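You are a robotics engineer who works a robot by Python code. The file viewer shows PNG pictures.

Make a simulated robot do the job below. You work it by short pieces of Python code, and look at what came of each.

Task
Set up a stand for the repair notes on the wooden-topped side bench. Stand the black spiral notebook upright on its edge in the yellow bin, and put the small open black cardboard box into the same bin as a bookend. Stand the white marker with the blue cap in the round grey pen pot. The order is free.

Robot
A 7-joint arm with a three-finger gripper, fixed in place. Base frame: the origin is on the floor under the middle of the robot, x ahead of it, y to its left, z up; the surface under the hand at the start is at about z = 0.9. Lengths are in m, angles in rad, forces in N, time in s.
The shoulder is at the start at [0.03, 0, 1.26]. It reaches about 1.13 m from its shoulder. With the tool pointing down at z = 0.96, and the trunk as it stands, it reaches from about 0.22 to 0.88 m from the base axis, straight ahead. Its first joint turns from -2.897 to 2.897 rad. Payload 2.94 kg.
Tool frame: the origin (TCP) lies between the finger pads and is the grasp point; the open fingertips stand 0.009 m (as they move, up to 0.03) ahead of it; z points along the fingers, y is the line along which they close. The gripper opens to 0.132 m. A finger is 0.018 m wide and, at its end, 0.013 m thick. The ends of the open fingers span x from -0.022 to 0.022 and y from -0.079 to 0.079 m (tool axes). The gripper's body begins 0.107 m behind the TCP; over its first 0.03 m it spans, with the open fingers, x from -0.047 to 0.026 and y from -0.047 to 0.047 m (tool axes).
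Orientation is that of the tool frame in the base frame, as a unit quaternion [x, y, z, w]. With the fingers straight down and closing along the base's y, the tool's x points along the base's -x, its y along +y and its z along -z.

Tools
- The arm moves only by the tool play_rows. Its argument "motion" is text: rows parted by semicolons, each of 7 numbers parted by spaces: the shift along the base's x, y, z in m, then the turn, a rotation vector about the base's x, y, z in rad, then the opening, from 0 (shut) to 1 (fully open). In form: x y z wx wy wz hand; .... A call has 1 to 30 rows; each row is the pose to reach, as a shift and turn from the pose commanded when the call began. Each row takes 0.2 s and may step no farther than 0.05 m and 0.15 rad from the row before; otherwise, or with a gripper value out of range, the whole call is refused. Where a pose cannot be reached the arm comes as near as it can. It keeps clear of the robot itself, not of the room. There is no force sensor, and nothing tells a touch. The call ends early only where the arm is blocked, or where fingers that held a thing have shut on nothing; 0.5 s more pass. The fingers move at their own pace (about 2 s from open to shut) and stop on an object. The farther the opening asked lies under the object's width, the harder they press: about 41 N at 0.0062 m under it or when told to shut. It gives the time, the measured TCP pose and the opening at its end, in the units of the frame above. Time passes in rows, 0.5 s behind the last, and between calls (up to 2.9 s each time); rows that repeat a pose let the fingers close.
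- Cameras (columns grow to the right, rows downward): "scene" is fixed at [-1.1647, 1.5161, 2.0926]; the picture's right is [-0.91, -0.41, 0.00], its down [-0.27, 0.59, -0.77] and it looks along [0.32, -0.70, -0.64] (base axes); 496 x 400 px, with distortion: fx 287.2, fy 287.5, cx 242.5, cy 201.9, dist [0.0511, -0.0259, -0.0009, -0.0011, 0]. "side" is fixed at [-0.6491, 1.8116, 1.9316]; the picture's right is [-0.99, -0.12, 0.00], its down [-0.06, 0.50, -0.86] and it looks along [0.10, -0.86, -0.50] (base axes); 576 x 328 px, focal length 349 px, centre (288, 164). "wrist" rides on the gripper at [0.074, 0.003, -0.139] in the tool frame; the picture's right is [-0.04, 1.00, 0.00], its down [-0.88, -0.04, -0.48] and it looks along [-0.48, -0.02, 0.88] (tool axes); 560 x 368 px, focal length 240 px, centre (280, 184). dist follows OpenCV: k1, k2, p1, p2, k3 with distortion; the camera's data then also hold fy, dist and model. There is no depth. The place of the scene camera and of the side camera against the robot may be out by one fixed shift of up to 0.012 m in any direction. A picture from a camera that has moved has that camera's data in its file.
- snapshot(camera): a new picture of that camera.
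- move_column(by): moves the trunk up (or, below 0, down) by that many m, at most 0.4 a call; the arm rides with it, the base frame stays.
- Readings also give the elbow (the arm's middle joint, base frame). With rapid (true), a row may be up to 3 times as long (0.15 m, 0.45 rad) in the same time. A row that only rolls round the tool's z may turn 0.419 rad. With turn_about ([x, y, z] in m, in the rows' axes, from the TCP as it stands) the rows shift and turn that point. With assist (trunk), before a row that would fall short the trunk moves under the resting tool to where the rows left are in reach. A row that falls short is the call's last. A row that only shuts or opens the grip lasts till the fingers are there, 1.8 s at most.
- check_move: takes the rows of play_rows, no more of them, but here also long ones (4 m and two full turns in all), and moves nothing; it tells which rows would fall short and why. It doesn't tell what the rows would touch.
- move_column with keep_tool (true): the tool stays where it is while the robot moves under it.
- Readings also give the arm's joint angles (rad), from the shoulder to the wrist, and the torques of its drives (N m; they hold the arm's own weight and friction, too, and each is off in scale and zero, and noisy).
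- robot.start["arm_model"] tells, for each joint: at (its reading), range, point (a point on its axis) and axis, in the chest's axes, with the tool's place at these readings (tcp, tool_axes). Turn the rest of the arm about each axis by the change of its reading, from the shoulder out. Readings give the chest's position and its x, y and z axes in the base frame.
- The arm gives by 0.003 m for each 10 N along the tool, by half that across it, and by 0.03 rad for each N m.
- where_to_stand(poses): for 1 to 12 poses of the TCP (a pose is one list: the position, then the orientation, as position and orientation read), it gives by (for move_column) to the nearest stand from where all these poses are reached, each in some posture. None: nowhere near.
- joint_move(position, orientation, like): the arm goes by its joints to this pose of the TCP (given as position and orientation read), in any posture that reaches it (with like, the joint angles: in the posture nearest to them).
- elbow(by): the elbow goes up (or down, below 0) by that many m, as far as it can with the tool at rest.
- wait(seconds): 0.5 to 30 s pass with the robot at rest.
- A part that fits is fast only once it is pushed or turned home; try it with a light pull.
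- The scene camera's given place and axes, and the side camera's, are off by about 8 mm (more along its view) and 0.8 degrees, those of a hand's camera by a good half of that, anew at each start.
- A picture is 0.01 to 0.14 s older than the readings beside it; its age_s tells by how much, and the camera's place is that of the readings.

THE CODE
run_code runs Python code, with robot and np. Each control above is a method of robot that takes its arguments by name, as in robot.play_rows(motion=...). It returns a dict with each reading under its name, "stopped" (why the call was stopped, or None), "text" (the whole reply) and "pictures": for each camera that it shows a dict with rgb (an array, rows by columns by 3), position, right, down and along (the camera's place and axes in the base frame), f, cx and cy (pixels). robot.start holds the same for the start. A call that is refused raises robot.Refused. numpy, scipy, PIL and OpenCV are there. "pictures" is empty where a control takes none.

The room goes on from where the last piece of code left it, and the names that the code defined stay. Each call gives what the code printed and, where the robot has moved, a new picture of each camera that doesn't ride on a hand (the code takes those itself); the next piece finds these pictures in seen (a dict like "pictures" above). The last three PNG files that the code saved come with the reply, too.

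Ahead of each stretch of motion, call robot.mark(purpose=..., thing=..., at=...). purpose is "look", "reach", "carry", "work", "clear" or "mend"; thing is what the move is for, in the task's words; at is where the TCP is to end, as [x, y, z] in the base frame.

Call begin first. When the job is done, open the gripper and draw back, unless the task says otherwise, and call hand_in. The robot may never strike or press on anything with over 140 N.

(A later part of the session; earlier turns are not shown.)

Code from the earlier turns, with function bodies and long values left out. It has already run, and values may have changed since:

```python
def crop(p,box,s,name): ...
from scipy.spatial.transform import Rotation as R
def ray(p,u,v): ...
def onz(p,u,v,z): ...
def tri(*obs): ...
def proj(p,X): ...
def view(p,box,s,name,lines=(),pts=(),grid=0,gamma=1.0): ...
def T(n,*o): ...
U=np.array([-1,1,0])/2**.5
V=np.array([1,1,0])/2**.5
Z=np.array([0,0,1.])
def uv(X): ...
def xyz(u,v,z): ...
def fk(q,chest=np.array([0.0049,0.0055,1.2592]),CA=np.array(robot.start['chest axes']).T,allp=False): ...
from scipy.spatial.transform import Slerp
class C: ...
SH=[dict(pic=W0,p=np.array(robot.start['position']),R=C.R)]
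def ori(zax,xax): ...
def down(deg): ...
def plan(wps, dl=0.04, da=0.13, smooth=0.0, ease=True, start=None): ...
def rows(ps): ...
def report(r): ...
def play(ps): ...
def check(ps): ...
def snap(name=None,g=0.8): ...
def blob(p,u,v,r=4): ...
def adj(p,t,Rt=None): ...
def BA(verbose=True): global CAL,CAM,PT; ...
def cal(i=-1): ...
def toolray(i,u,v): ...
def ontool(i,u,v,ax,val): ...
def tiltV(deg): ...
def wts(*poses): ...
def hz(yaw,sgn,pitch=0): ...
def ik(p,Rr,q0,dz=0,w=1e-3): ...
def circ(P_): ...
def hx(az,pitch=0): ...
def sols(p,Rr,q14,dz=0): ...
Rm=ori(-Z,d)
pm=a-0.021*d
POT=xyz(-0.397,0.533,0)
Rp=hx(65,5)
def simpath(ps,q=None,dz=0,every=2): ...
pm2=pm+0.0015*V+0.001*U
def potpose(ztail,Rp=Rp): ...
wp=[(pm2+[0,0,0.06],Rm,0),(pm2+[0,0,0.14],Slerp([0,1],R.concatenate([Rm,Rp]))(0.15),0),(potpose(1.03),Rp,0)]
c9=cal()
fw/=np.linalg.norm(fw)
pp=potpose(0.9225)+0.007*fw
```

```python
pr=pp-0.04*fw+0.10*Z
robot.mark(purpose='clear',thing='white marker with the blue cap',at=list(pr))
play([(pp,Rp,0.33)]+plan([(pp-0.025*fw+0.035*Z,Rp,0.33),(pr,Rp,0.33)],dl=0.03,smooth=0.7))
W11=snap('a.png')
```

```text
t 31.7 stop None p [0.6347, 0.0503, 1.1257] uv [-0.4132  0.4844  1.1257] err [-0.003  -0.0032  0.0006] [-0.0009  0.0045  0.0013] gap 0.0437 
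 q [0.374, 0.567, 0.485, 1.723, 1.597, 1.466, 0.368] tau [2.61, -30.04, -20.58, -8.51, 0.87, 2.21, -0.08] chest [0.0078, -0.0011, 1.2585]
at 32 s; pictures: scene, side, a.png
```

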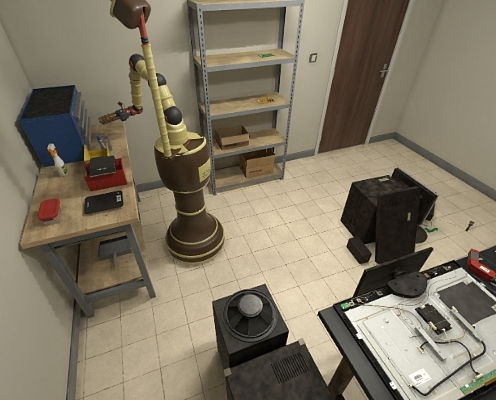

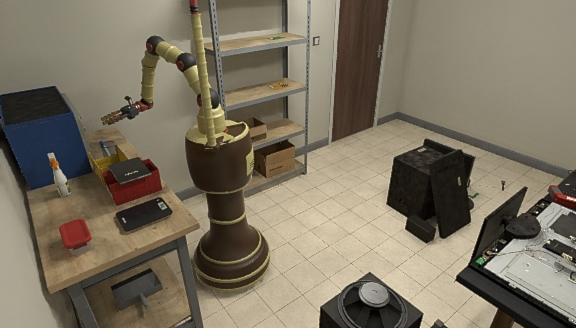

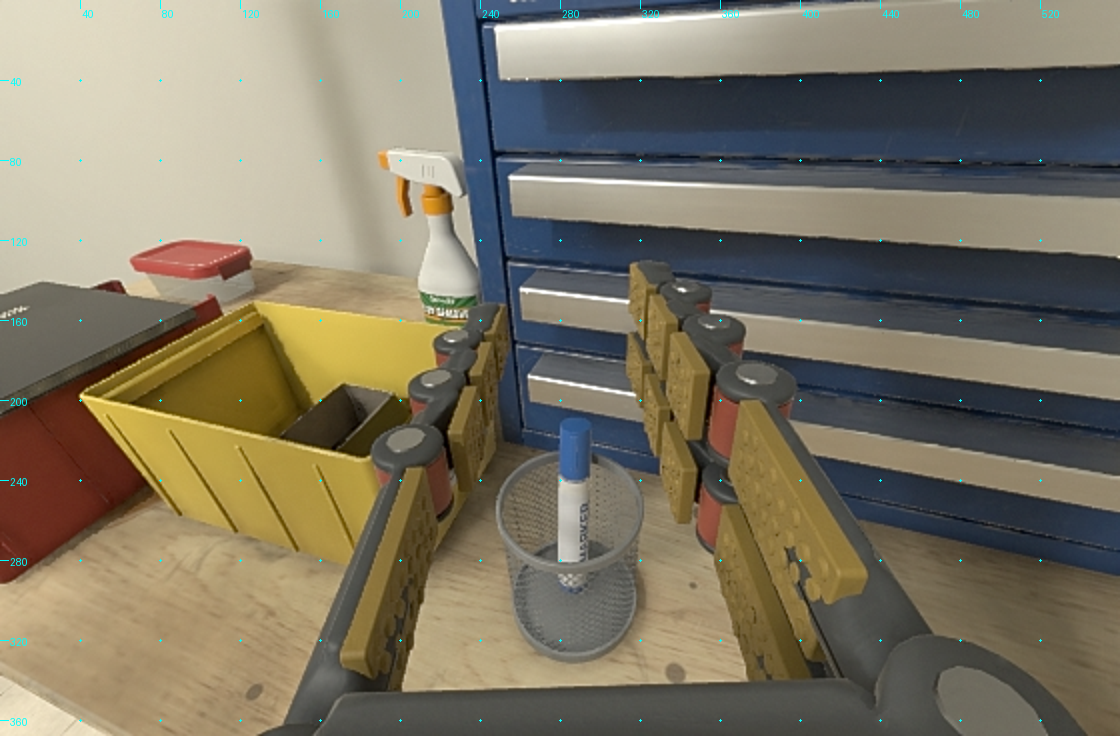

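```python
q0=np.array(C.last['joint angles'])
pe=xyz(0.205,0.495,1.11);Re=hz(103,1,5)
qe,e=ik(pe,Re,np.array([-1.4,0.2,1.0,1.9,0.5,-1.5,1.6]));print(qe,e)
def jpath(q0,qe,bump,n=40):
    out=[]
    for t in np.linspace(0,1,n+1)[1:]:
        q=q0+(qe-q0)*t+np.array(bump)*np.sin(np.pi*t)
        p,Rr=fk(q);out.append((p+(1-t)*(C.p-fk(q0)[0]),R.from_matrix(Rr),0.36))
    return out
wpj=jpath(q0,qe,[0,-0.45,-0.15,0.05,0,0,0])
ps=plan(wpj,dl=0.045,da=0.14);print(len(ps))
for p,Rr,g in ps[::2]: print(np.round(uv(p),3),'x',np.round(uv(Rr.apply([1,0,0])),2),'z',np.round(uv(Rr.apply([0,0,1])),2),'wrist',np.round(uv(p-Rr.apply([0,0,.268])),2))
check(ps[:30])
for yaw in (90,91,92,93,94,96):
    print(yaw,[((u,v),wts((xyz(u,v,1.039),hz(yaw,1)))) for u,v in [(0.159,0.51),(0.162,0.51),(0.159,0.50),(0.162,0.50),(0.16,0.49)]])
```

```text
[-1.4499  0.0943  1.0064  2.0657  0.4368 -1.5061  1.5813] 9.877175856840503e-07
21
[-0.398  0.5    1.126] x [0.06 0.14 0.99] z [ 0.37  0.92 -0.15] wrist [-0.5   0.25  1.17]
[-0.338  0.538  1.131] x [0.23 0.32 0.92] z [ 0.42  0.82 -0.39] wrist [-0.45  0.32  1.24]
[-0.286  0.562  1.138] x [0.43 0.46 0.78] z [ 0.36  0.71 -0.61] wrist [-0.38  0.37  1.3 ]
[-0.244  0.577  1.151] x [0.61 0.52 0.6 ] z [ 0.19  0.63 -0.75] wrist [-0.3   0.41  1.35]
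[-0.206  0.591  1.167] x [0.74 0.54 0.39] z [-0.03  0.61 -0.79] wrist [-0.2   0.43  1.38]
[-0.16   0.606  1.18 ] x [0.83 0.52 0.22] z [-0.23  0.66 -0.71] wrist [-0.1   0.43  1.37]
[-0.089  0.618  1.18 ] x [0.9  0.43 0.09] z [-0.32  0.77 -0.55] wrist [-0.    0.41  1.33]
[-0.001  0.611  1.164] x [0.96 0.29 0.02] z [-0.26  0.89 -0.38] wrist [0.07 0.37 1.27]
[0.082 0.584 1.144] x [ 0.99  0.12 -0.01] z [-0.12  0.96 -0.25] wrist [0.11 0.33 1.21]
[0.156 0.539 1.124] x [ 1.   -0.07 -0.01] z [ 0.07  0.99 -0.15] wrist [0.14 0.27 1.16]
[0.205 0.495 1.11 ] x [ 0.97 -0.22  0.  ] z [ 0.22  0.97 -0.09] wrist [0.14 0.23 1.13]
every row is in reach
90 [((0.159, 0.51), -0.2), ((0.162, 0.51), -0.2), ((0.159, 0.5), None), ((0.162, 0.5), None), ((0.16, 0.49), None)]
91 [((0.159, 0.51), -0.2), ((0.162, 0.51), -0.2), ((0.159, 0.5), -0.2), ((0.162, 0.5), -0.2), ((0.16, 0.49), None)]
92 [((0.159, 0.51), -0.2), ((0.162, 0.51), -0.2), ((0.159, 0.5), -0.2), ((0.162, 0.5), -0.2), ((0.16, 0.49), None)]
93 [((0.159, 0.51), 0.0), ((0.162, 0.51), 0.0), ((0.159, 0.5), -0.1), ((0.162, 0.5), -0.1), ((0.16, 0.49), -0.2)]
94 [((0.159, 0.51), 0.0), ((0.162, 0.51), 0.0), ((0.159, 0.5), 0.0), ((0.162, 0.5), -0.1), ((0.16, 0.49), -0.1)]
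96 [((0.159, 0.51), 0.0), ((0.162, 0.51), 0.0), ((0.159, 0.5), 0.0), ((0.162, 0.5), 0.0), ((0.16, 0.49), 0.0)]
at 32 s; pictures: scene, side
```

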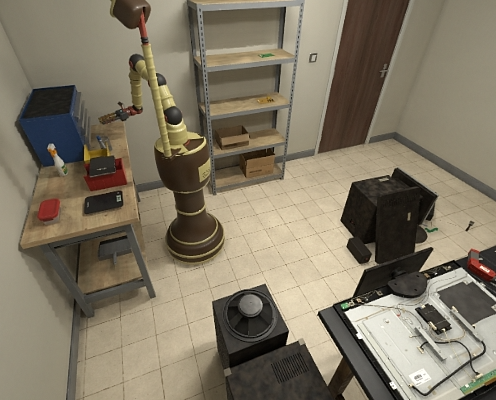

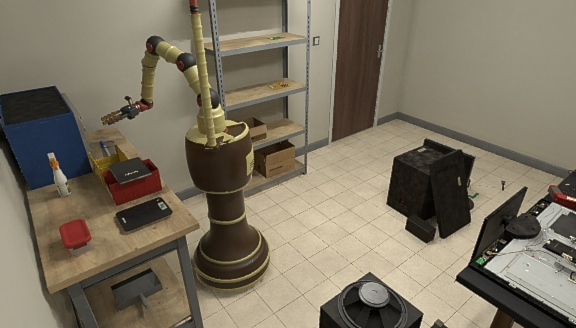

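```python
poses=[(xyz(0.16,0.50,1.039),hz(91,1)),(xyz(0.205,0.49,1.039),hz(101,1)),(xyz(0.16,0.50,1.12),hz(91,1)),(xyz(-.14,.515,1.105),hx(-43.5)),(xyz(-.14,.515,1.26),hx(-43.5)),(xyz(-.04,.51,1.12),hx(-43.5))]
print([wts(p) for p in poses],wts(*poses))
for dz in (-0.2,-0.27):
    print(dz)
    for (p,Rr),q in zip(poses,[qe]*3+[np.array([-1.06,.2,.8,1.6,1.8,-1.6,2.7])]*3): print(*ik(p,Rr,q,dz))
    print('now',*ik(C.p,C.R,q0,dz))
```

```text
[-0.2, -0.2, -0.1, 0.0, 0.0, 0.0] -0.2
-0.2
[-1.486  -0.1453  0.8149  2.2387  0.6966 -1.3905  1.4219] 3.316288079867482e-06
[-1.4941 -0.1561  0.8203  2.2483  0.5281 -1.372   1.456 ] 2.7894895179420753e-06
[-1.486  -0.3027  0.6585  2.3139  0.7403 -1.2105  1.2592] 5.7683311283035145e-06
[-1.0845  0.1155  0.717   1.6371  1.7864 -1.7393  2.4878] 9.94848444896956e-07
[-1.0845 -0.0353  0.5724  1.6223  1.725  -1.7967  2.1769] 2.3977765046829754e-06
[-1.2644  0.1693  0.6812  1.5516  1.9159 -1.87    2.4546] 1.6118247347145933e-06
now [0.3645 0.2848 0.3349 1.8064 1.5675 1.458  0.7188] 2.0614163017160423e-06
-0.27
[-1.486  -0.2827  0.6786  2.3079  0.732  -1.2357  1.2835] 5.414447190083752e-06
[-1.4941 -0.2969  0.6845  2.3167  0.5601 -1.1938  1.3439] 4.944002963678118e-06
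[-1.486  -0.4146  0.5418  2.3226  0.8129 -1.0533  1.0892] 8.09208583666182e-06
[-1.0845  0.034   0.6531  1.6468  1.7619 -1.7667  2.3527] 1.6189555066926362e-06
[-1.0845 -0.0678  0.5063  1.5722  1.6895 -1.817   2.0254] 3.0683481991659536e-06
[-1.2645  0.0966  0.6192  1.5555  1.8748 -1.9118  2.324 ] 2.0313045013191235e-06
now [0.3645 0.2105 0.2808 1.7908 1.5513 1.4596 0.8636] 2.796026921760941e-06
at 32 s; pictures: scene, side
```

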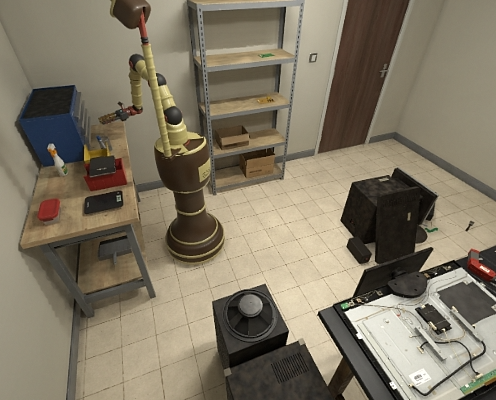

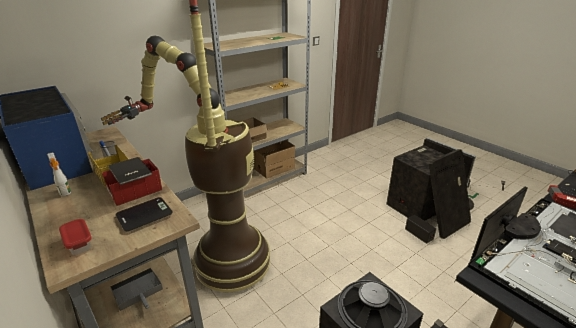

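```python
robot.mark(purpose='reach',thing='black spiral notebook',at=list(xyz(0.16,0.50,1.039)))
r=robot.move_column(by=-0.24,keep_tool=True);C.last=r;report(r);print(r['text'])
def chest(): return np.array(C.last['chest position'])
DZ=chest()[2]-1.2592
q0=np.array(r['joint angles'])
qe,e=ik(pe,Re,np.array([-1.45,-0.3,0.7,2.3,0.5,-1.2,1.3]),DZ);print(qe,e)
def jpath(q0,qe,bump,n=40):
    out=[];ch=np.array([0.0049,0.0055,1.2592+DZ])
    for t in np.linspace(0,1,n+1)[1:]:
        q=q0+(qe-q0)*t+np.array(bump)*np.sin(np.pi*t)
        p,Rr=fk(q,ch);out.append((p+(1-t)*(C.p-fk(q0,ch)[0]),R.from_matrix(Rr),0.36))
    return out
wpj=jpath(q0,qe,[0,-0.55,-0.05,0.15,0,0,0])
ps=plan(wpj,dl=0.045,da=0.14);print(len(ps))
def show(ps):
    for p,Rr,g in ps: print(np.round(uv(p),3),'x',np.round(uv(Rr.apply([1,0,0])),2),'z',np.round(uv(Rr.apply([0,0,1])),2),'wrist',np.round(uv(p-Rr.apply([0,0,.268])),2))
show(ps[::2])
check(ps+[(xyz(0.205,0.495,1.039),hz(102,1),.36),(xyz(0.16,0.503,1.039),hz(91.5,1),.36),(xyz(0.16,0.503,1.10),hz(91.5,1),.36)])
```

```text
t 41.7 stop None p [0.6349, 0.0507, 1.1267] uv [-0.4131  0.4848  1.1267] err [-0.0028 -0.0028  0.0016] [-0.0021  0.0035 -0.0037] gap 0.0437 
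 q [0.374, 0.208, 0.347, 1.792, 1.552, 1.464, 0.796] tau [2.83, -25.67, -21.87, -14.23, 1.66, 1.73, -0.03] chest [0.005, -0.0001, 1.0262]
clock: 41.7
position: [0.6349, 0.0507, 1.1267]
orientation: [0.624, 0.395, 0.569, -0.362]
finger_gap: 0.0437
joint angles: [0.374, 0.208, 0.347, 1.792, 1.552, 1.464, 0.796]
joint torques: [2.83, -25.67, -21.87, -14.23, 1.66, 1.73, -0.03]
elbow: [0.2161, -0.073, 1.4172]
trunk travel left (down, up): [-0.09, 0.45]
chest position: [0.005, -0.0001, 1.0262]
chest axes: [[1.0, 0.0, -0.0042], [0.0, 1.0, 0.0001], [0.0042, -0.0001, 1.0]]
[-1.4499 -0.3873  0.5747  2.3381  0.5516 -0.9365  1.2619] 2.334172373162255e-06
17
[-0.393  0.498  1.129] x [0.07 0.11 0.99] z [ 0.35  0.93 -0.13] wrist [-0.49  0.25  1.16]
[-0.31   0.523  1.146] x [0.23 0.23 0.95] z [ 0.36  0.89 -0.3 ] wrist [-0.41  0.29  1.22]
[-0.223  0.529  1.159] x [0.42 0.3  0.85] z [ 0.3   0.85 -0.44] wrist [-0.3   0.3   1.28]
[-0.142  0.514  1.166] x [0.64 0.32 0.7 ] z [ 0.17  0.83 -0.53] wrist [-0.19  0.29  1.31]
[-0.084  0.5    1.167] x [0.8  0.29 0.52] z [ 0.03  0.86 -0.51] wrist [-0.09  0.27  1.3 ]
[-0.027  0.505  1.157] x [0.92 0.21 0.34] z [-0.05  0.91 -0.41] wrist [-0.01  0.26  1.27]
[0.056 0.518 1.14 ] x [0.98 0.06 0.17] z [-0.01  0.96 -0.28] wrist [0.06 0.26 1.21]
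[0.142 0.513 1.122] x [ 0.99 -0.1   0.06] z [ 0.11  0.98 -0.16] wrist [0.11 0.25 1.17]
[0.205 0.495 1.11 ] x [ 0.97 -0.22  0.  ] z [ 0.22  0.97 -0.09] wrist [0.14 0.23 1.13]
every row is in reach
at 42 s; pictures: scene, side
```

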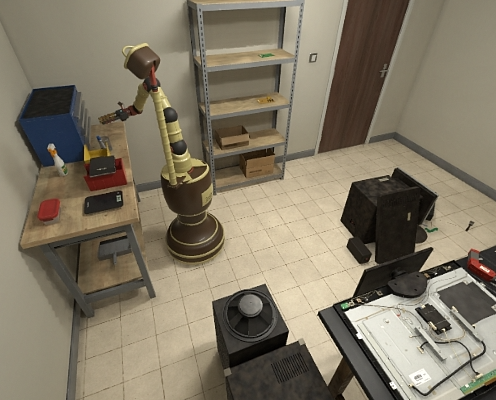

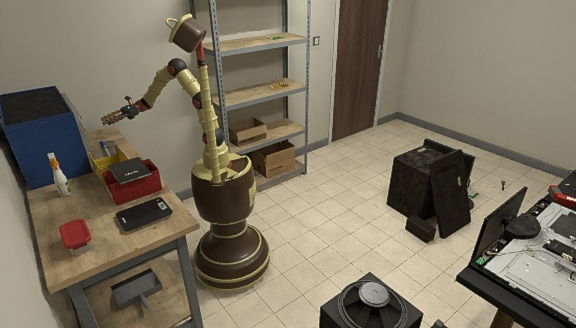

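```python
play(ps)
W12=snap('a.png')
for k,box,s,n in (('side',(100,120,210,215),9,'b.png'),('scene',(80,115,170,195),10,'c.png')):
    p=robot.snapshot(camera=k)['pictures'][k];view(p,box,s,n,grid=10,gamma=0.8)
```

```text
t 46.3 stop None p [0.2017, 0.494, 1.1111] uv [0.2067 0.4919 1.1111] err [-0.0034 -0.001   0.0011] [-0.0014 -0.0012 -0.0035] gap 0.0477 
 q [-1.463, -0.822, 1.086, 2.046, 0.681, -0.77, 1.084] tau [2.21, -7.67, -20.41, -16.14, -0.51, -2.2, 0.0] chest [0.0014, 0.0024, 1.0249]
at 46 s; pictures: scene, side, a.png, b.png, c.png
```

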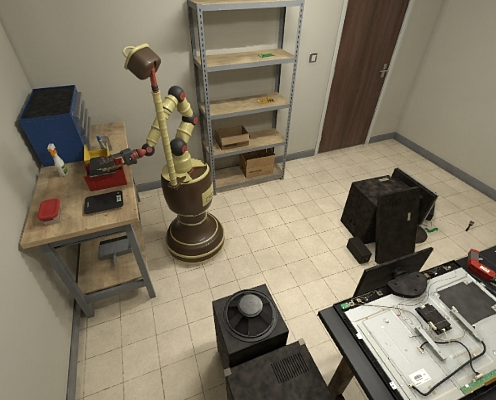

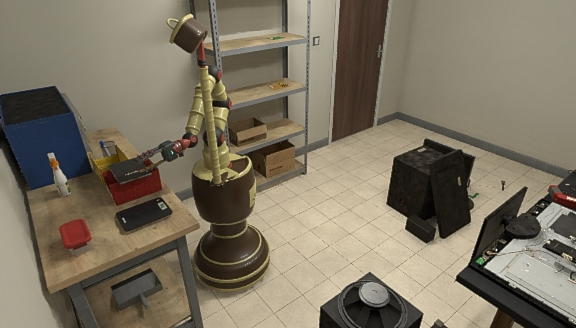

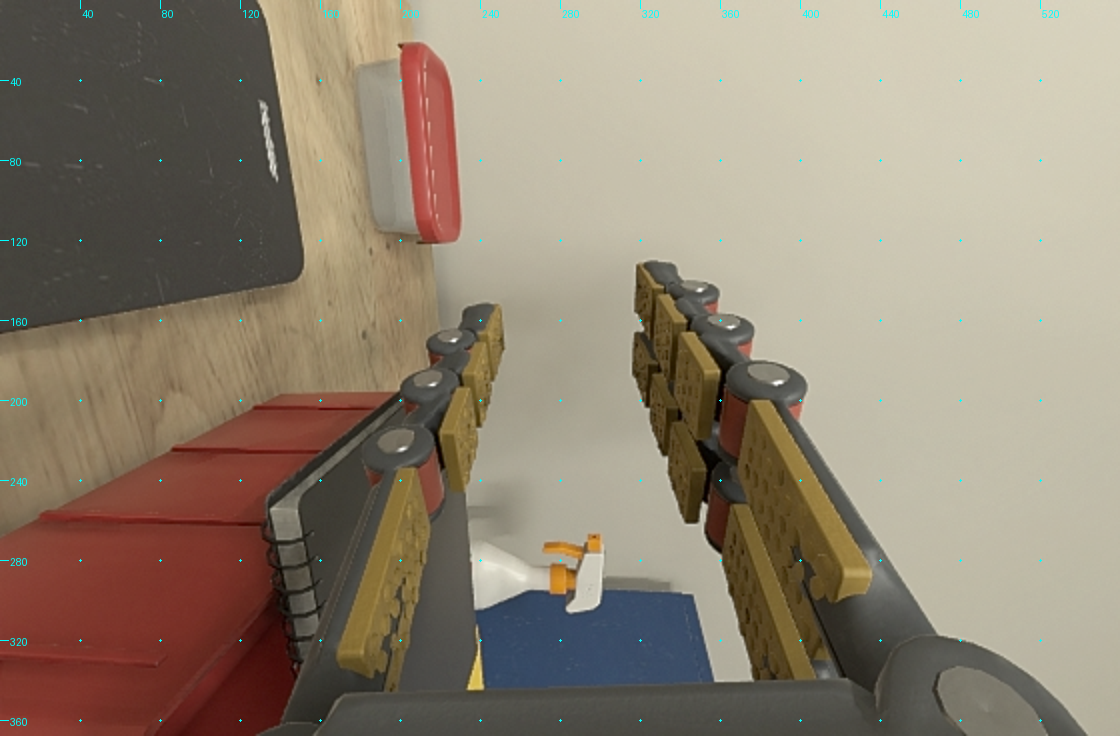

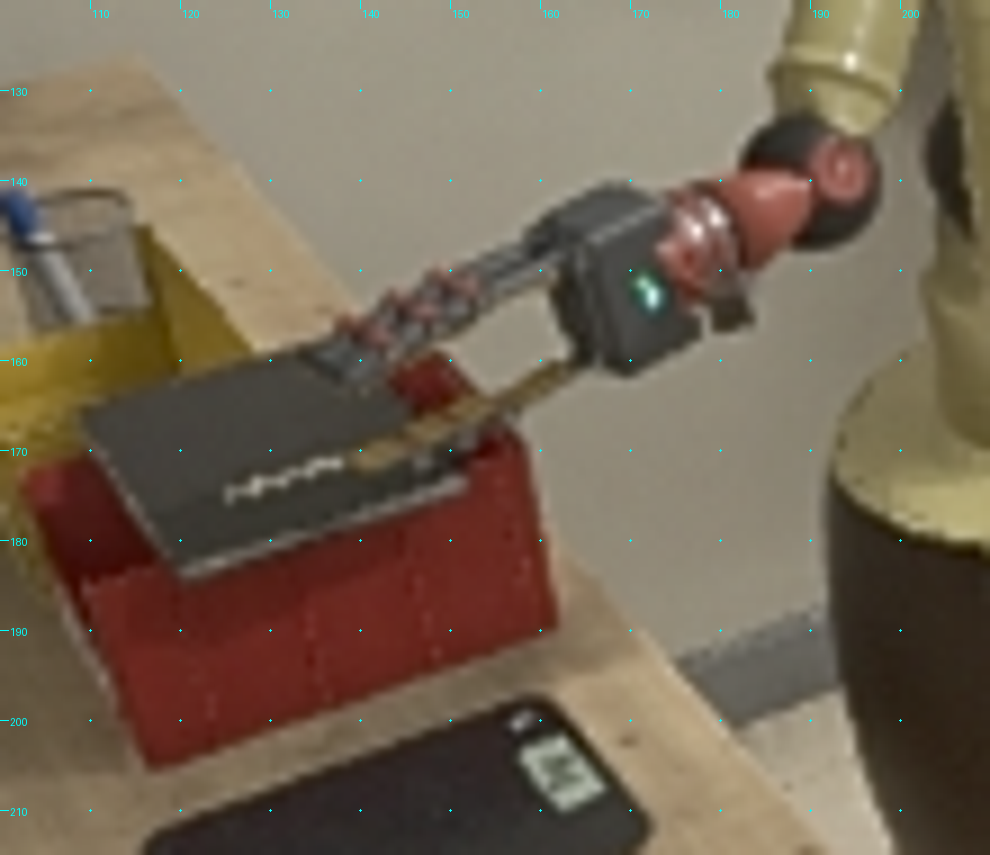

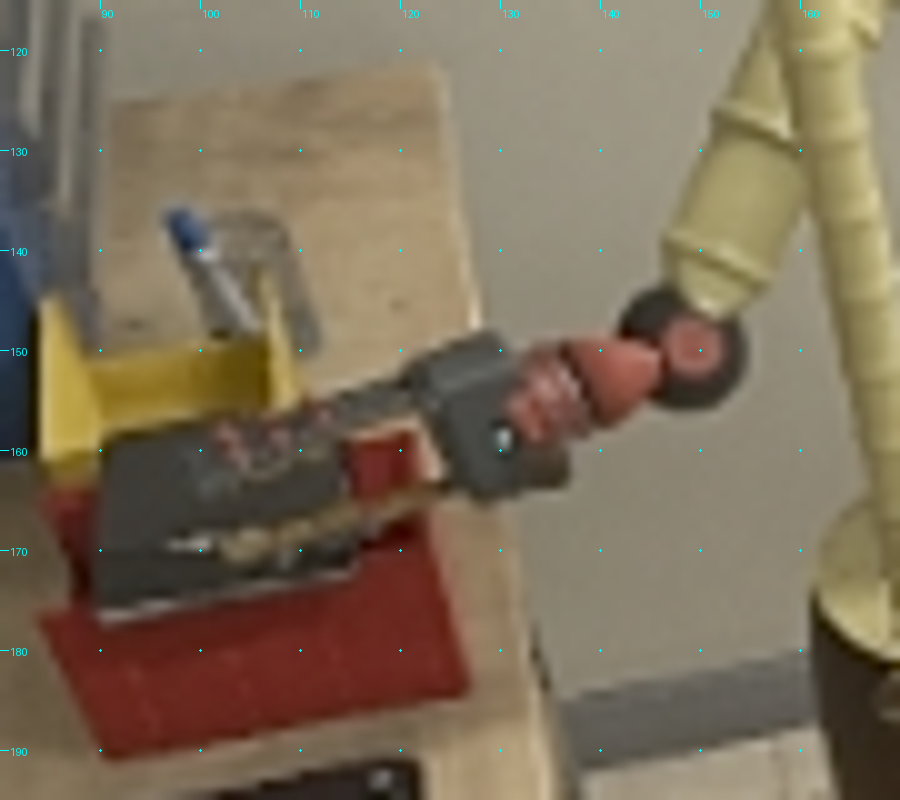

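```python
c12=cal()
print(uv(onz(c12,149.5,250,1.044)),uv(onz(c12,134,252,1.033)))
play(plan([(xyz(0.205,0.495,1.039),hz(102,1),.36)],dl=0.03))
W13=snap('a.png')
view(W12,(100,180,260,368),5,'b.png',grid=10,gamma=0.6)
view(W13,(190,150,380,368),4,'c.png',grid=10,gamma=0.6)
```

```text
[0.1799 0.445  1.044 ] [0.1767 0.4476 1.033 ]
t 47.7 stop None p [0.2022, 0.4926, 1.041] uv [0.2053 0.4913 1.041 ] err [-0.0029 -0.0024  0.002 ] [-0.0015  0.0049  0.0009] gap 0.0477 
 q [-1.475, -0.782, 1.325, 1.977, 0.565, -1.028, 1.257] tau [1.92, -9.49, -22.01, -13.66, -0.54, -2.2, 0.02] chest [0.0014, 0.0028, 1.0249]
at 48 s; pictures: scene, side, a.png, b.png, c.png
```

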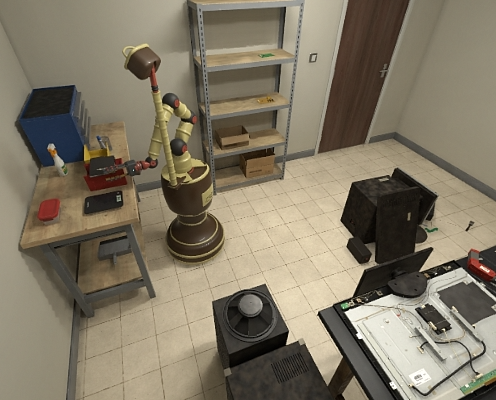

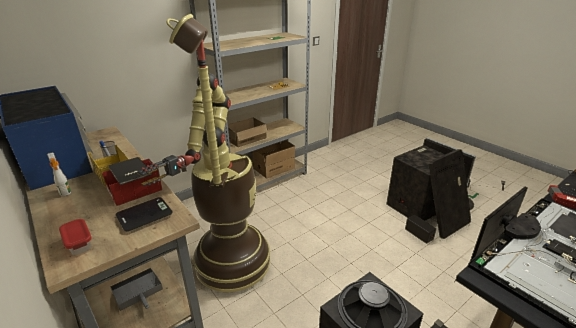

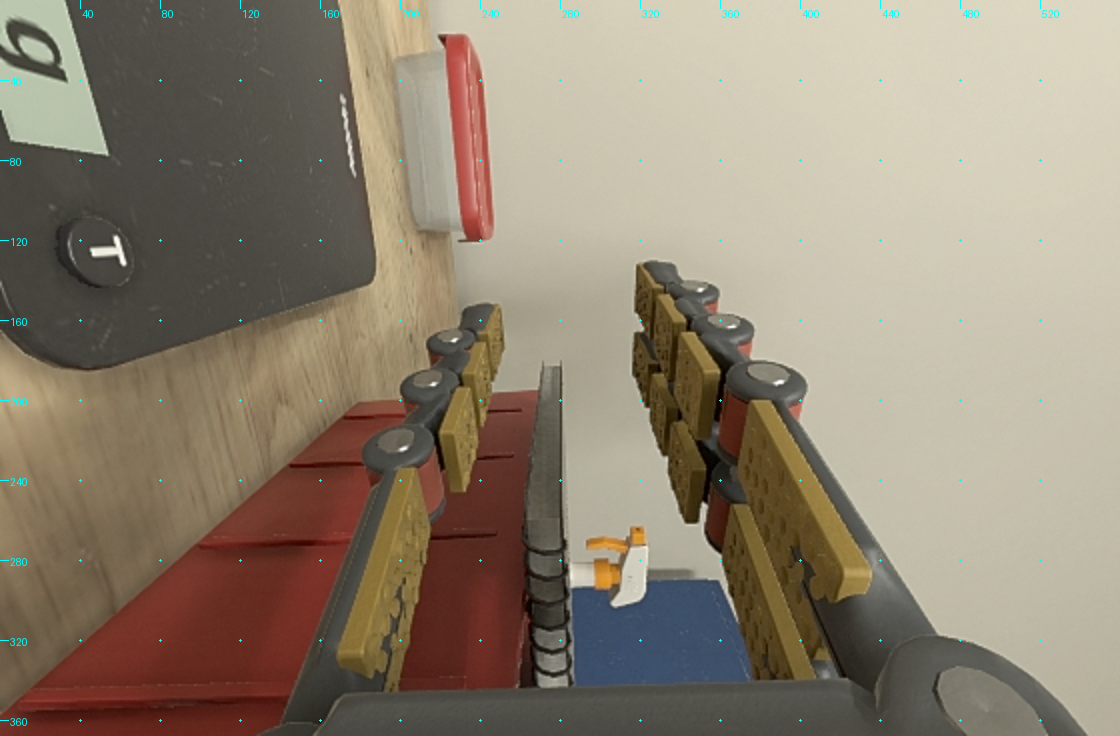

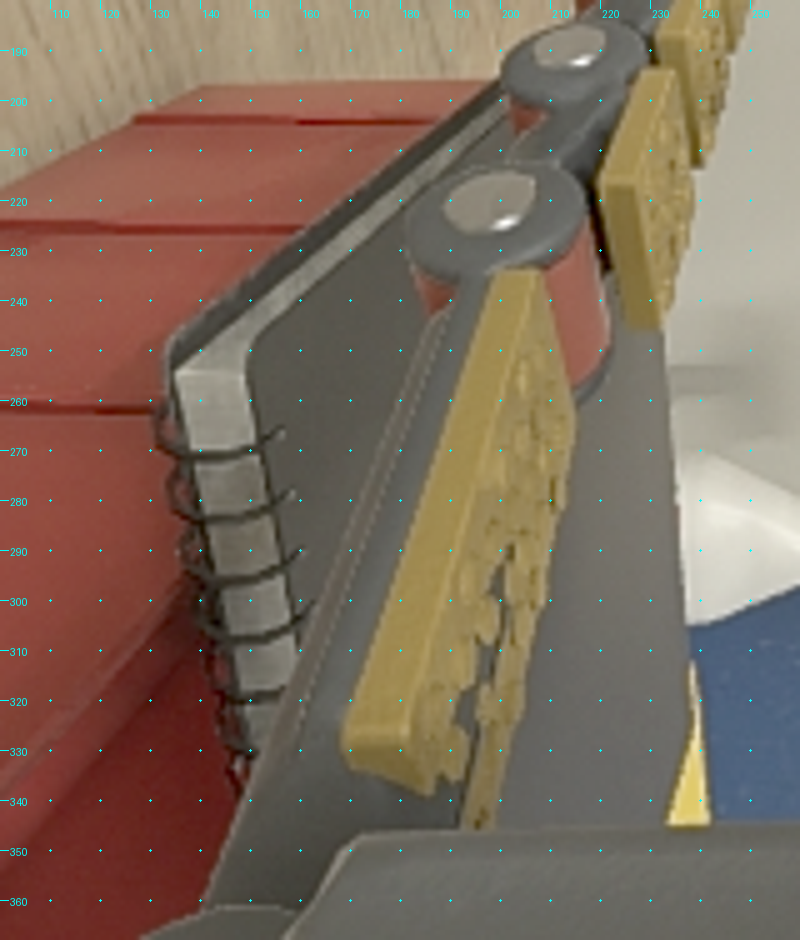

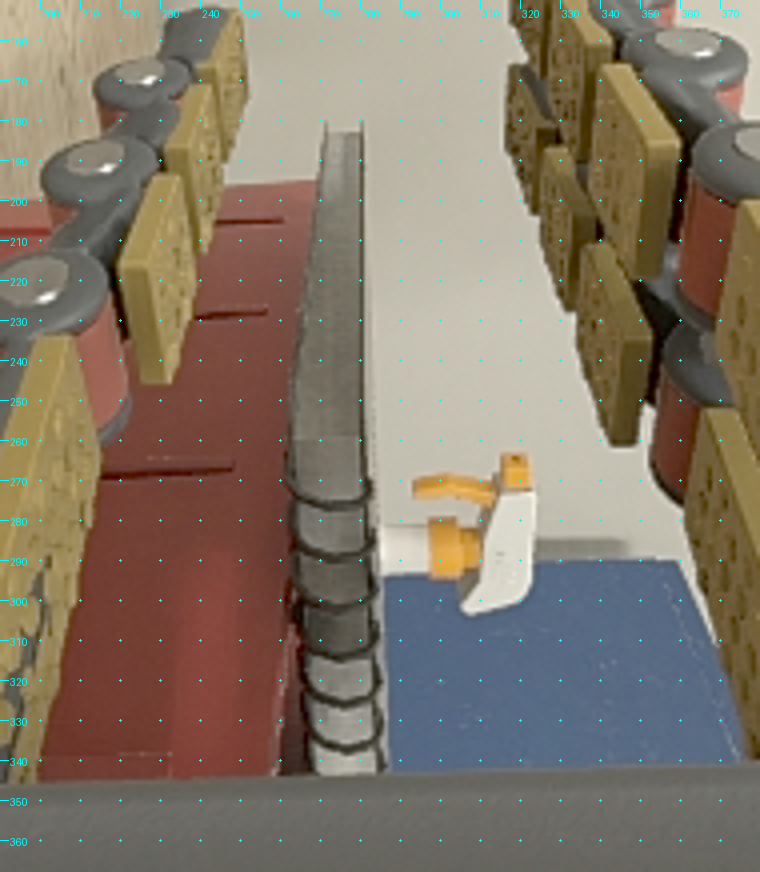

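```python
c13=cal()
for n,a,b in [('pages top',(148.5,254),(280,259)),('pages bot',(135,254),(263,259.5)),('rib1 bot',(127,204),(165,209)),('rib2 bot',(87,224),(145,233)),('rib3 bot',(21,257),(99,273)),('bin corner bot',(140,197),(179,201))]:
    X,e=tri((c12,*a),(c13,*b));print(n,uv(X),e)
def onplane(p,u,v,n,val):
    o,d=ray(p,u,v);return o+d*(val-o@n)/(d@n)
print('C',uv(onplane(c13,280.7,181,V,0.605)),uv(onplane(c13,271,181,V,0.605)))
print('D',uv(onplane(c13,280.5,259,V,0.457)),uv(onplane(c13,262,259,V,0.457)))
print('bin foot',[uv(onz(c13,*q,.907)) for q in [(179,201),(145,233),(99,273),(10,352)]])
print('bin rim far',uv(onplane(c13,268,195,V,0.645)))
print('finger mid',ontool(-1,250,152.5,2,0.028),ontool(-1,252,172,2,0.028),ontool(-1,318,157,2,0.028),ontool(-1,316.5,186,2,0.028))
```

```text
pages top [0.1719 0.4521 1.0372] [0.0008, 0.0008]
pages bot [0.1707 0.4537 1.0279] [0.0006, 0.0006]
rib1 bot [0.1331 0.627  0.8858] [0.0003, 0.0003]
rib2 bot [0.1438 0.5424 0.9085] [0.0009, 0.0009]
rib3 bot [0.1439 0.4841 0.908 ] [0.001, 0.001]
bin corner bot [0.1424 0.6297 0.9045] [0.0003, 0.0003]
C [0.1709 0.605  1.0369] [0.1713 0.605  1.0258]
D [0.1677 0.457  1.0373] [0.1681 0.457  1.0269]
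bin foot [array([0.1441, 0.6242, 0.907 ]), array([0.1419, 0.5443, 0.907 ]), array([0.1424, 0.4845, 0.907 ]), array([0.1422, 0.426 , 0.907 ])]
bin rim far [0.1405 0.645  1.0185]
finger mid [ 0.0078 -0.0245  0.028 ] [-0.0082 -0.0245  0.028 ] [0.0022 0.026  0.028 ] [-0.0227  0.0258  0.028 ]
at 48 s; pictures: none, as the robot has not moved
```

```python
pn=xyz(0.159,0.508,1.031);Rn=hz(91.3,1)
robot.mark(purpose='reach',thing='black spiral notebook',at=list(pn))
ps=plan([(pn,Rn,.3)],dl=0.02);check(ps)
play(ps)
W14=snap('a.png',0.7)
c14=cal()
```

```text
every row is in reach
t 49.0 stop None p [0.2444, 0.4687, 1.0314] uv [0.1586 0.5042 1.0314] err [-0.0024 -0.0029  0.0004] [-0.0037 -0.0016 -0.0025] gap 0.0411 
 q [-1.47, -0.733, 1.333, 1.953, 0.754, -1.117, 1.18] tau [2.54, -10.67, -21.21, -13.08, -0.62, -2.17, 0.0] chest [0.0015, 0.0029, 1.0247]
at 49 s; pictures: scene, side, a.png
```

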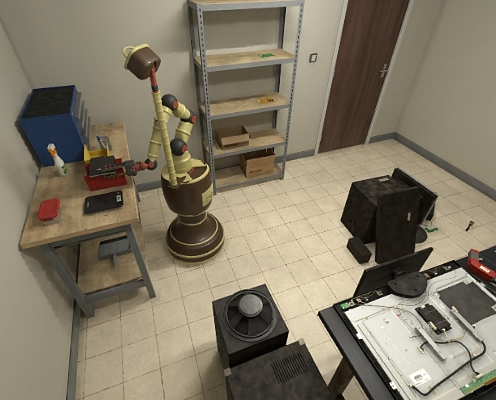

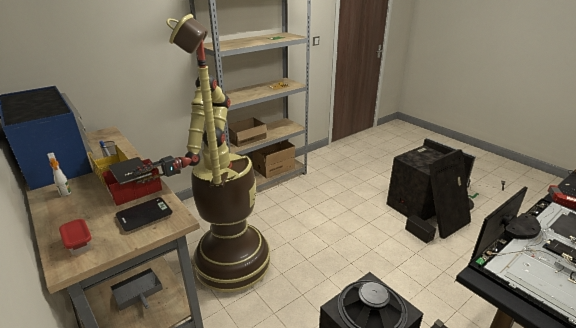

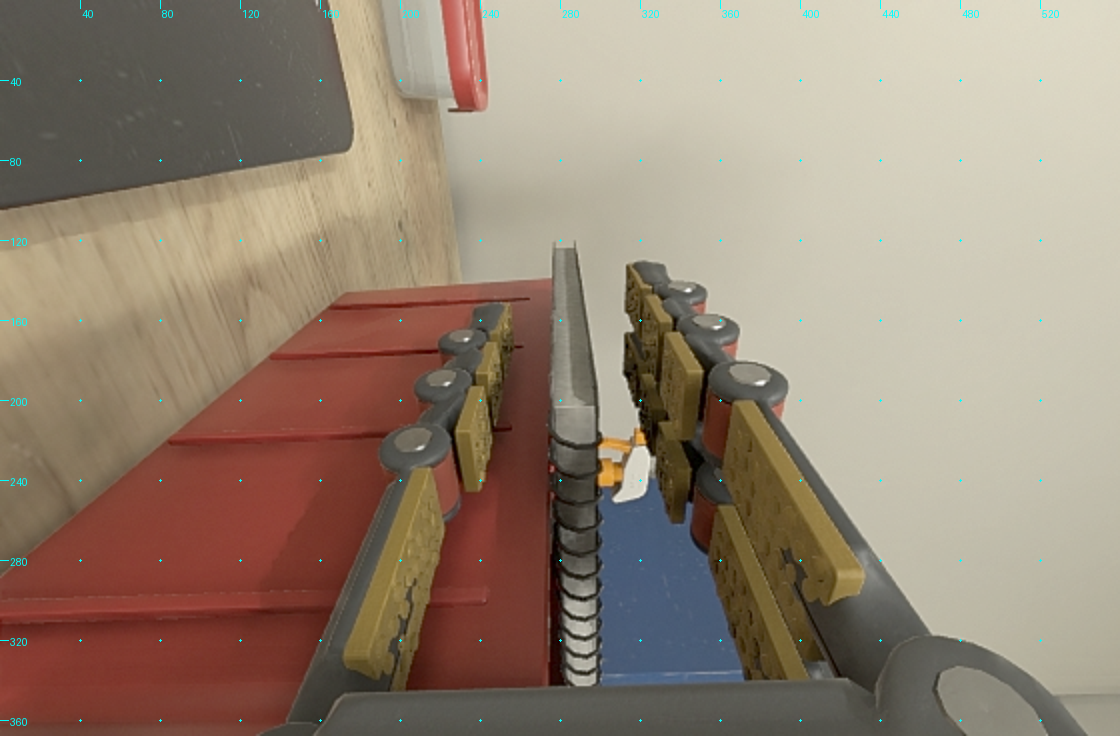

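```python
for n,a,b in [('pages top',(280,259),(298,203)),('pages bot',(263,259.5),(277,203.5)),('C top',(280.7,181),(287.3,120.5)),('rib3 bot',(99,273),(84,221))]:
    X,e=tri((c13,*a),(c14,*b));print(n,uv(X),e,SH[-1]['R'].inv().apply(X-SH[-1]['p']))
pn2=pn+[0,0,0.001]
play([(pn2,Rn,0.0)]*1+[(pn2,Rn,0.0)])
W15=snap('a.png',0.7)
```

```text
pages top [0.1747 0.4476 1.0371] [0.0005, 0.0005] [ 0.0172  0.0057 -0.0563]
pages bot [0.1767 0.4446 1.0287] [0.0005, 0.0005] [ 0.0193 -0.0028 -0.0593]
C top [0.1787 0.5788 1.0369] [0.0005, 0.0005] [0.0185 0.0057 0.0749]
rib3 bot [0.1455 0.4815 0.9104] [0.0008, 0.0008] [-0.0122 -0.1211 -0.0228]
t 50.5 stop None p [0.2455, 0.4687, 1.0328] uv [0.1578 0.505  1.0328] err [-0.0013 -0.0029  0.0008] [-0.0021  0.0024 -0.0012] gap 0.0127 
 q [-1.47, -0.738, 1.326, 1.955, 0.757, -1.11, 1.173] tau [2.76, -10.82, -22.12, -13.86, -0.87, -2.62, -0.01] chest [0.0015, 0.0025, 1.0218]
at 51 s; pictures: scene, side, a.png
```

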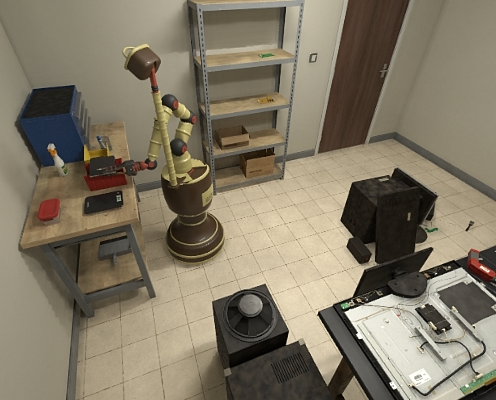

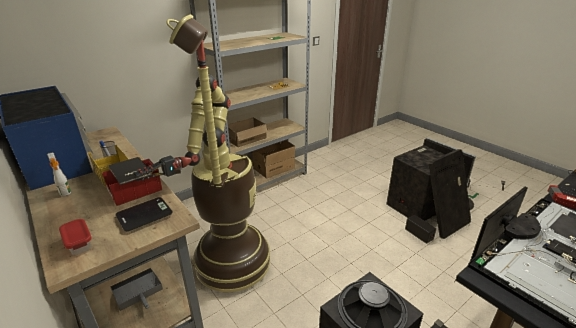

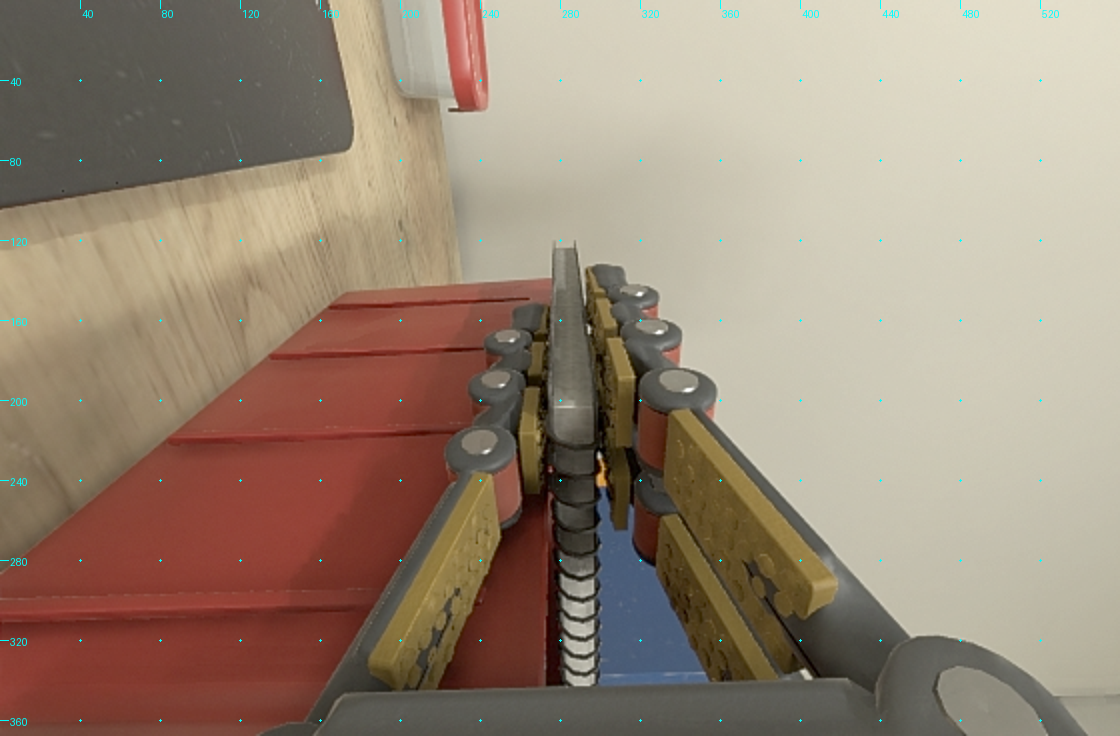

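```python
W16=snap()
view(W16,(210,100,370,340),4,'a.png',grid=10,gamma=0.6)
Rpl=hx(-43.5)
wp=[(pn2+[0,0,0.04],Rn,0),(xyz(0.13,0.52,1.16),Slerp([0,1],R.concatenate([Rn,Rpl]))(0.15),0),(xyz(0.0,0.53,1.29),Slerp([0,1],R.concatenate([Rn,Rpl]))(0.65),0),(xyz(-0.14,0.518,1.27),Rpl,0)]
ps=plan(wp,smooth=1.2,dl=0.035,da=0.11);print(len(ps))
NB=np.array([[0.015,0,-0.055],[0.015,0,0.098],[-0.195,0,0.098],[-0.195,0,-0.055]])
for p,Rr,g in ps[::2]: print(np.round(uv(p),3),[np.round(uv(p+Rr.apply(c)),3).tolist() for c in NB[2:]])
check(ps+[(xyz(-0.14,0.518,1.10),Rpl,0),(xyz(-0.03,0.518,1.15),Rpl,0)])
simpath(ps,dz=DZ,every=4)
```

```text
22
[0.159 0.508 1.049] [[-0.034, 0.61, 1.049], [-0.037, 0.457, 1.049]]
[0.146 0.513 1.111] [[-0.054, 0.6, 1.102], [-0.045, 0.448, 1.09]]
[0.125 0.52  1.161] [[-0.082, 0.584, 1.136], [-0.052, 0.436, 1.109]]
[0.099 0.522 1.191] [[-0.11, 0.565, 1.146], [-0.058, 0.427, 1.107]]
[0.073 0.524 1.217] [[-0.133, 0.549, 1.15], [-0.06, 0.423, 1.103]]
[0.047 0.526 1.243] [[-0.152, 0.535, 1.153], [-0.058, 0.425, 1.102]]
[0.021 0.528 1.269] [[-0.165, 0.526, 1.155], [-0.053, 0.435, 1.106]]
[-0.01   0.529  1.286] [[-0.179, 0.52, 1.149], [-0.051, 0.449, 1.105]]
[-0.049  0.526  1.283] [[-0.199, 0.515, 1.125], [-0.058, 0.465, 1.09]]
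[-0.09   0.522  1.277] [[-0.217, 0.514, 1.1], [-0.068, 0.486, 1.079]]
[-0.13   0.519  1.271] [[-0.234, 0.519, 1.08], [-0.081, 0.51, 1.075]]
every row is in reach
0 [-1.46 -0.74  1.31  1.95  0.76 -1.09  1.16] 0.0 tcp [0.159 0.508 1.049] x [ 1.   -0.02  0.  ] z [0.02 1.   0.  ] wrist [0.15 0.24 1.05]
4 [-1.48 -0.77  1.24  1.86  0.95 -1.24  1.16] 0.0001 tcp [0.125 0.52  1.161] x [0.96 0.16 0.22] z [-0.2   0.96  0.18] wrist [0.18 0.26 1.11]
8 [-1.45 -0.7   1.28  1.67  1.09 -1.49  1.31] 0.0001 tcp [0.073 0.524 1.217] x [0.82 0.29 0.5 ] z [-0.48  0.82  0.31] wrist [0.2  0.3  1.13]
12 [-1.39 -0.6   1.27  1.44  1.25 -1.68  1.45] 0.0001 tcp [0.021 0.528 1.269] x [0.59 0.31 0.75] z [-0.73  0.6   0.33] wrist [0.22 0.37 1.18]
16 [-1.27 -0.5   1.26  1.23  1.42 -1.79  1.65] 0.0 tcp [-0.049  0.526  1.283] x [0.31 0.22 0.93] z [-0.92  0.33  0.23] wrist [0.2  0.44 1.22]
20 [-1.11 -0.42  1.25  1.06  1.62 -1.83  1.86] 0.0 tcp [-0.13   0.519  1.271] x [0.03 0.03 1.  ] z [-1.    0.06  0.03] wrist [0.14 0.5  1.26]
21 [-1.08 -0.41  1.24  1.03  1.65 -1.83  1.88] 0.0 tcp [-0.14   0.518  1.27 ] x [-0. -0.  1.] z [-1.    0.03  0.  ] wrist [0.13 0.51 1.27]
at 51 s; pictures: scene, side, a.png
```

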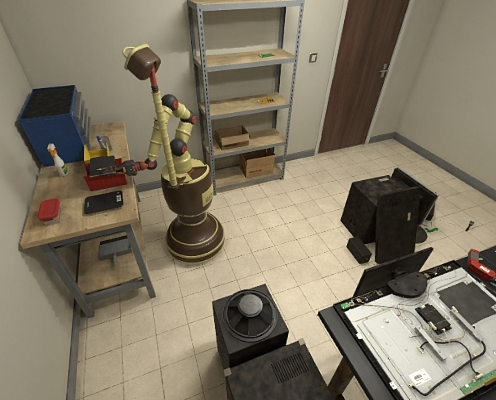

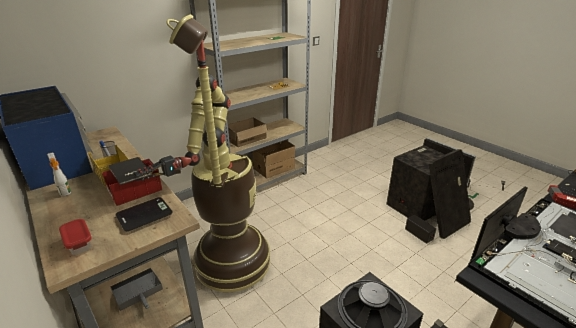

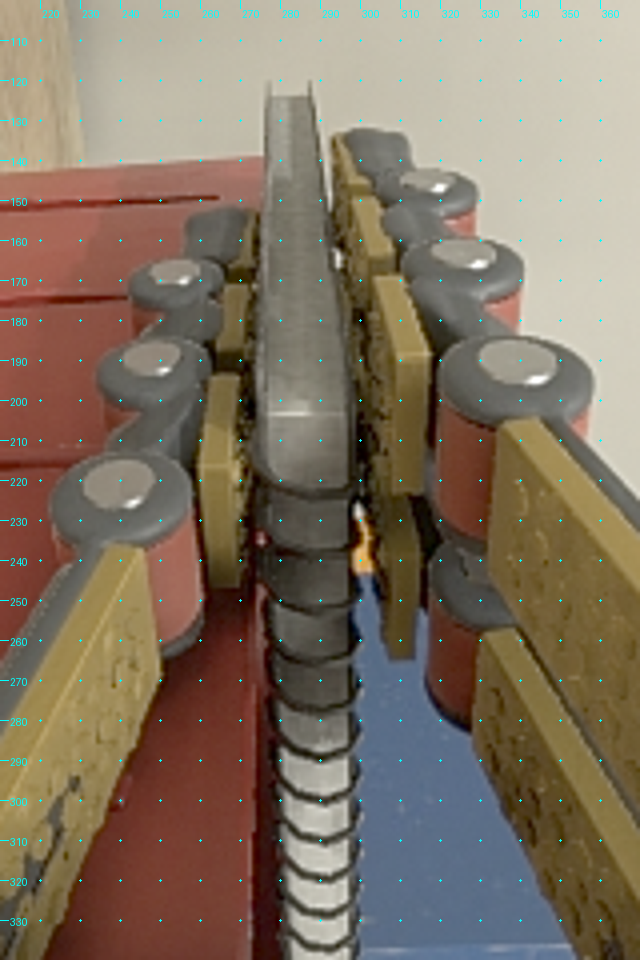

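```python
robot.mark(purpose='carry',thing='black spiral notebook',at=list(xyz(-0.14,0.516,1.105)))
play(plan([(pn2+[0,0,0.045],Rn,0)],dl=0.025))
W17=snap()
view(W17,(180,100,400,350),4,'a.png',grid=10,gamma=0.6)
for k,box,s,n in (('side',(90,130,200,215),9,'b.png'),):
    p=robot.snapshot(camera=k)['pictures'][k];view(p,box,s,n,grid=10,gamma=0.8)
```

```text
t 52.2 stop None p [0.2438, 0.4669, 1.0779] uv [0.1578 0.5025 1.0779] err [-0.003  -0.0047  0.0009] [ 0.0032  0.0003 -0.0038] gap 0.0127 
 q [-1.471, -0.784, 1.223, 1.997, 0.798, -1.04, 1.091] tau [2.03, -10.31, -23.58, -15.93, -1.36, -2.79, -0.33] chest [0.0016, 0.0024, 1.0218]
at 52 s; pictures: scene, side, a.png, b.png
```

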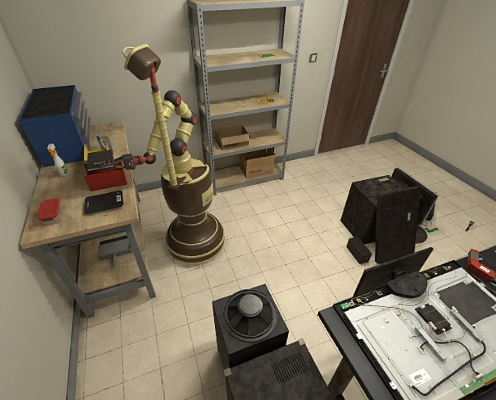

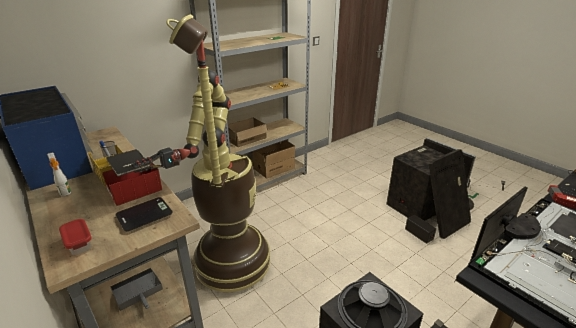

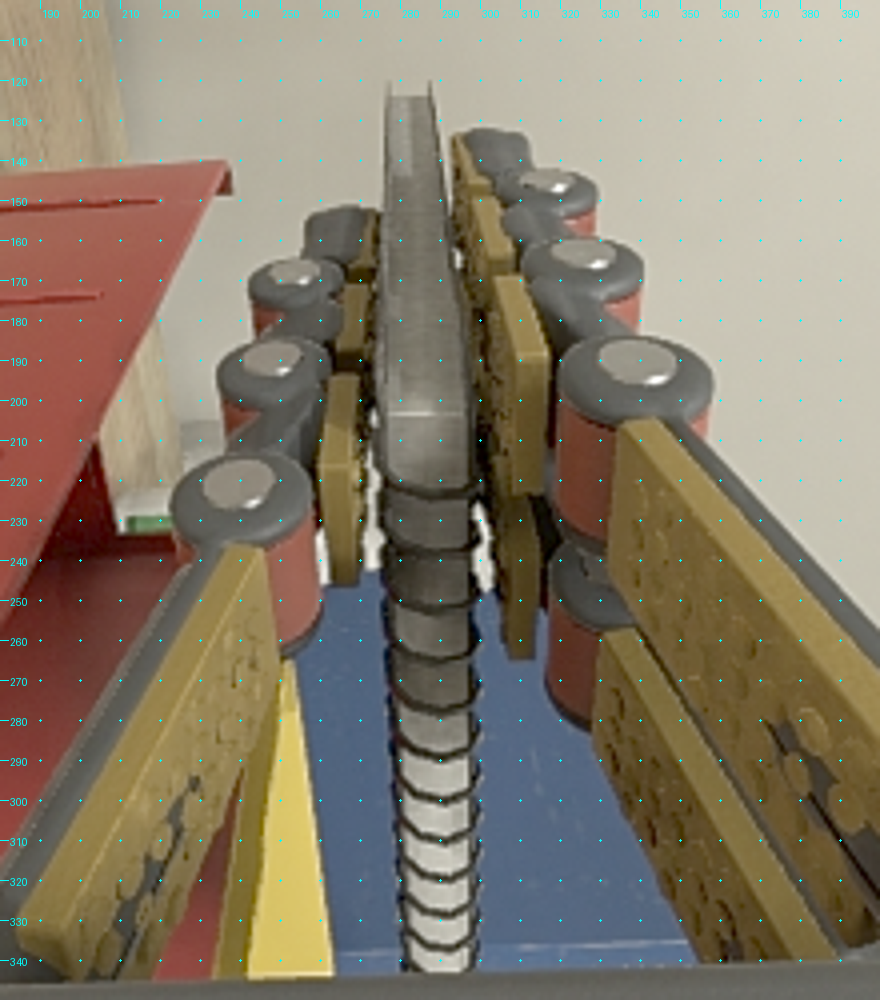

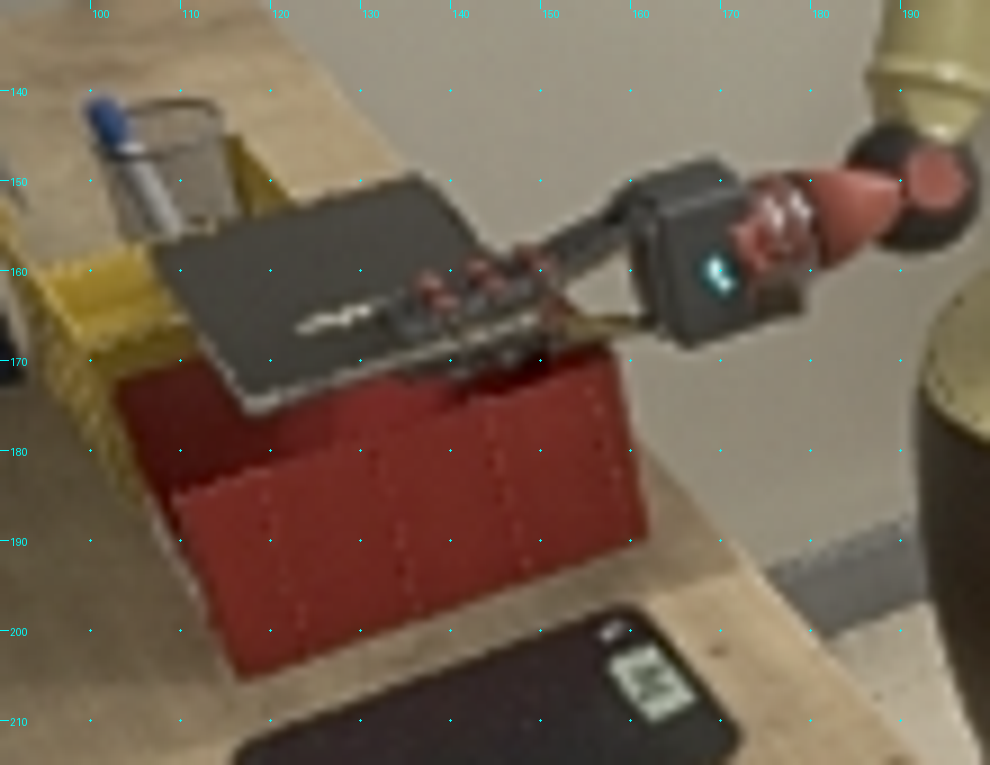

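```python
SL=Slerp([0,1],R.concatenate([Rn,Rpl]))
wp=[(xyz(0.13,0.52,1.16),SL(0.15),0),(xyz(0.0,0.53,1.275),SL(0.65),0),(xyz(-0.147,0.521,1.25),Rpl,0)]
ps=plan(wp,smooth=1.2,dl=0.035,da=0.11);check(ps)
play(ps)
W18=snap('a.png')
FX={}
def nbbox(p,Rr): return [[p+Rr.apply(c) for c in list(NB)+[NB[0]]]]
def fixed():
    for k,sl in (('side',slice(6,12)),('scene',slice(12,18))):
        FX[k]=adj(robot.snapshot(camera=k)['pictures'][k],CAL[sl])
fixed()
L=nbbox(SH[-1]['p'],SH[-1]['R'])
view(FX['side'],(75,95,175,200),9,'b.png',lines=L,gamma=0.8)
view(FX['scene'],(65,90,145,185),10,'c.png',lines=L,gamma=0.8)
```

```text
every row is in reach
t 57.1 stop None p [0.4706, 0.2617, 1.2499] uv [-0.1477  0.5178  1.2499] err [-0.0017 -0.0028 -0.0001] [ 0.0029  0.0034 -0.0015] gap 0.0127 
 q [-1.07, -0.422, 1.255, 1.068, 1.658, -1.815, 1.915] tau [1.96, -19.04, -27.26, -15.87, -2.83, -0.99, 0.04] chest [0.0014, 0.0048, 1.023]
at 57 s; pictures: scene, side, a.png, b.png, c.png
```

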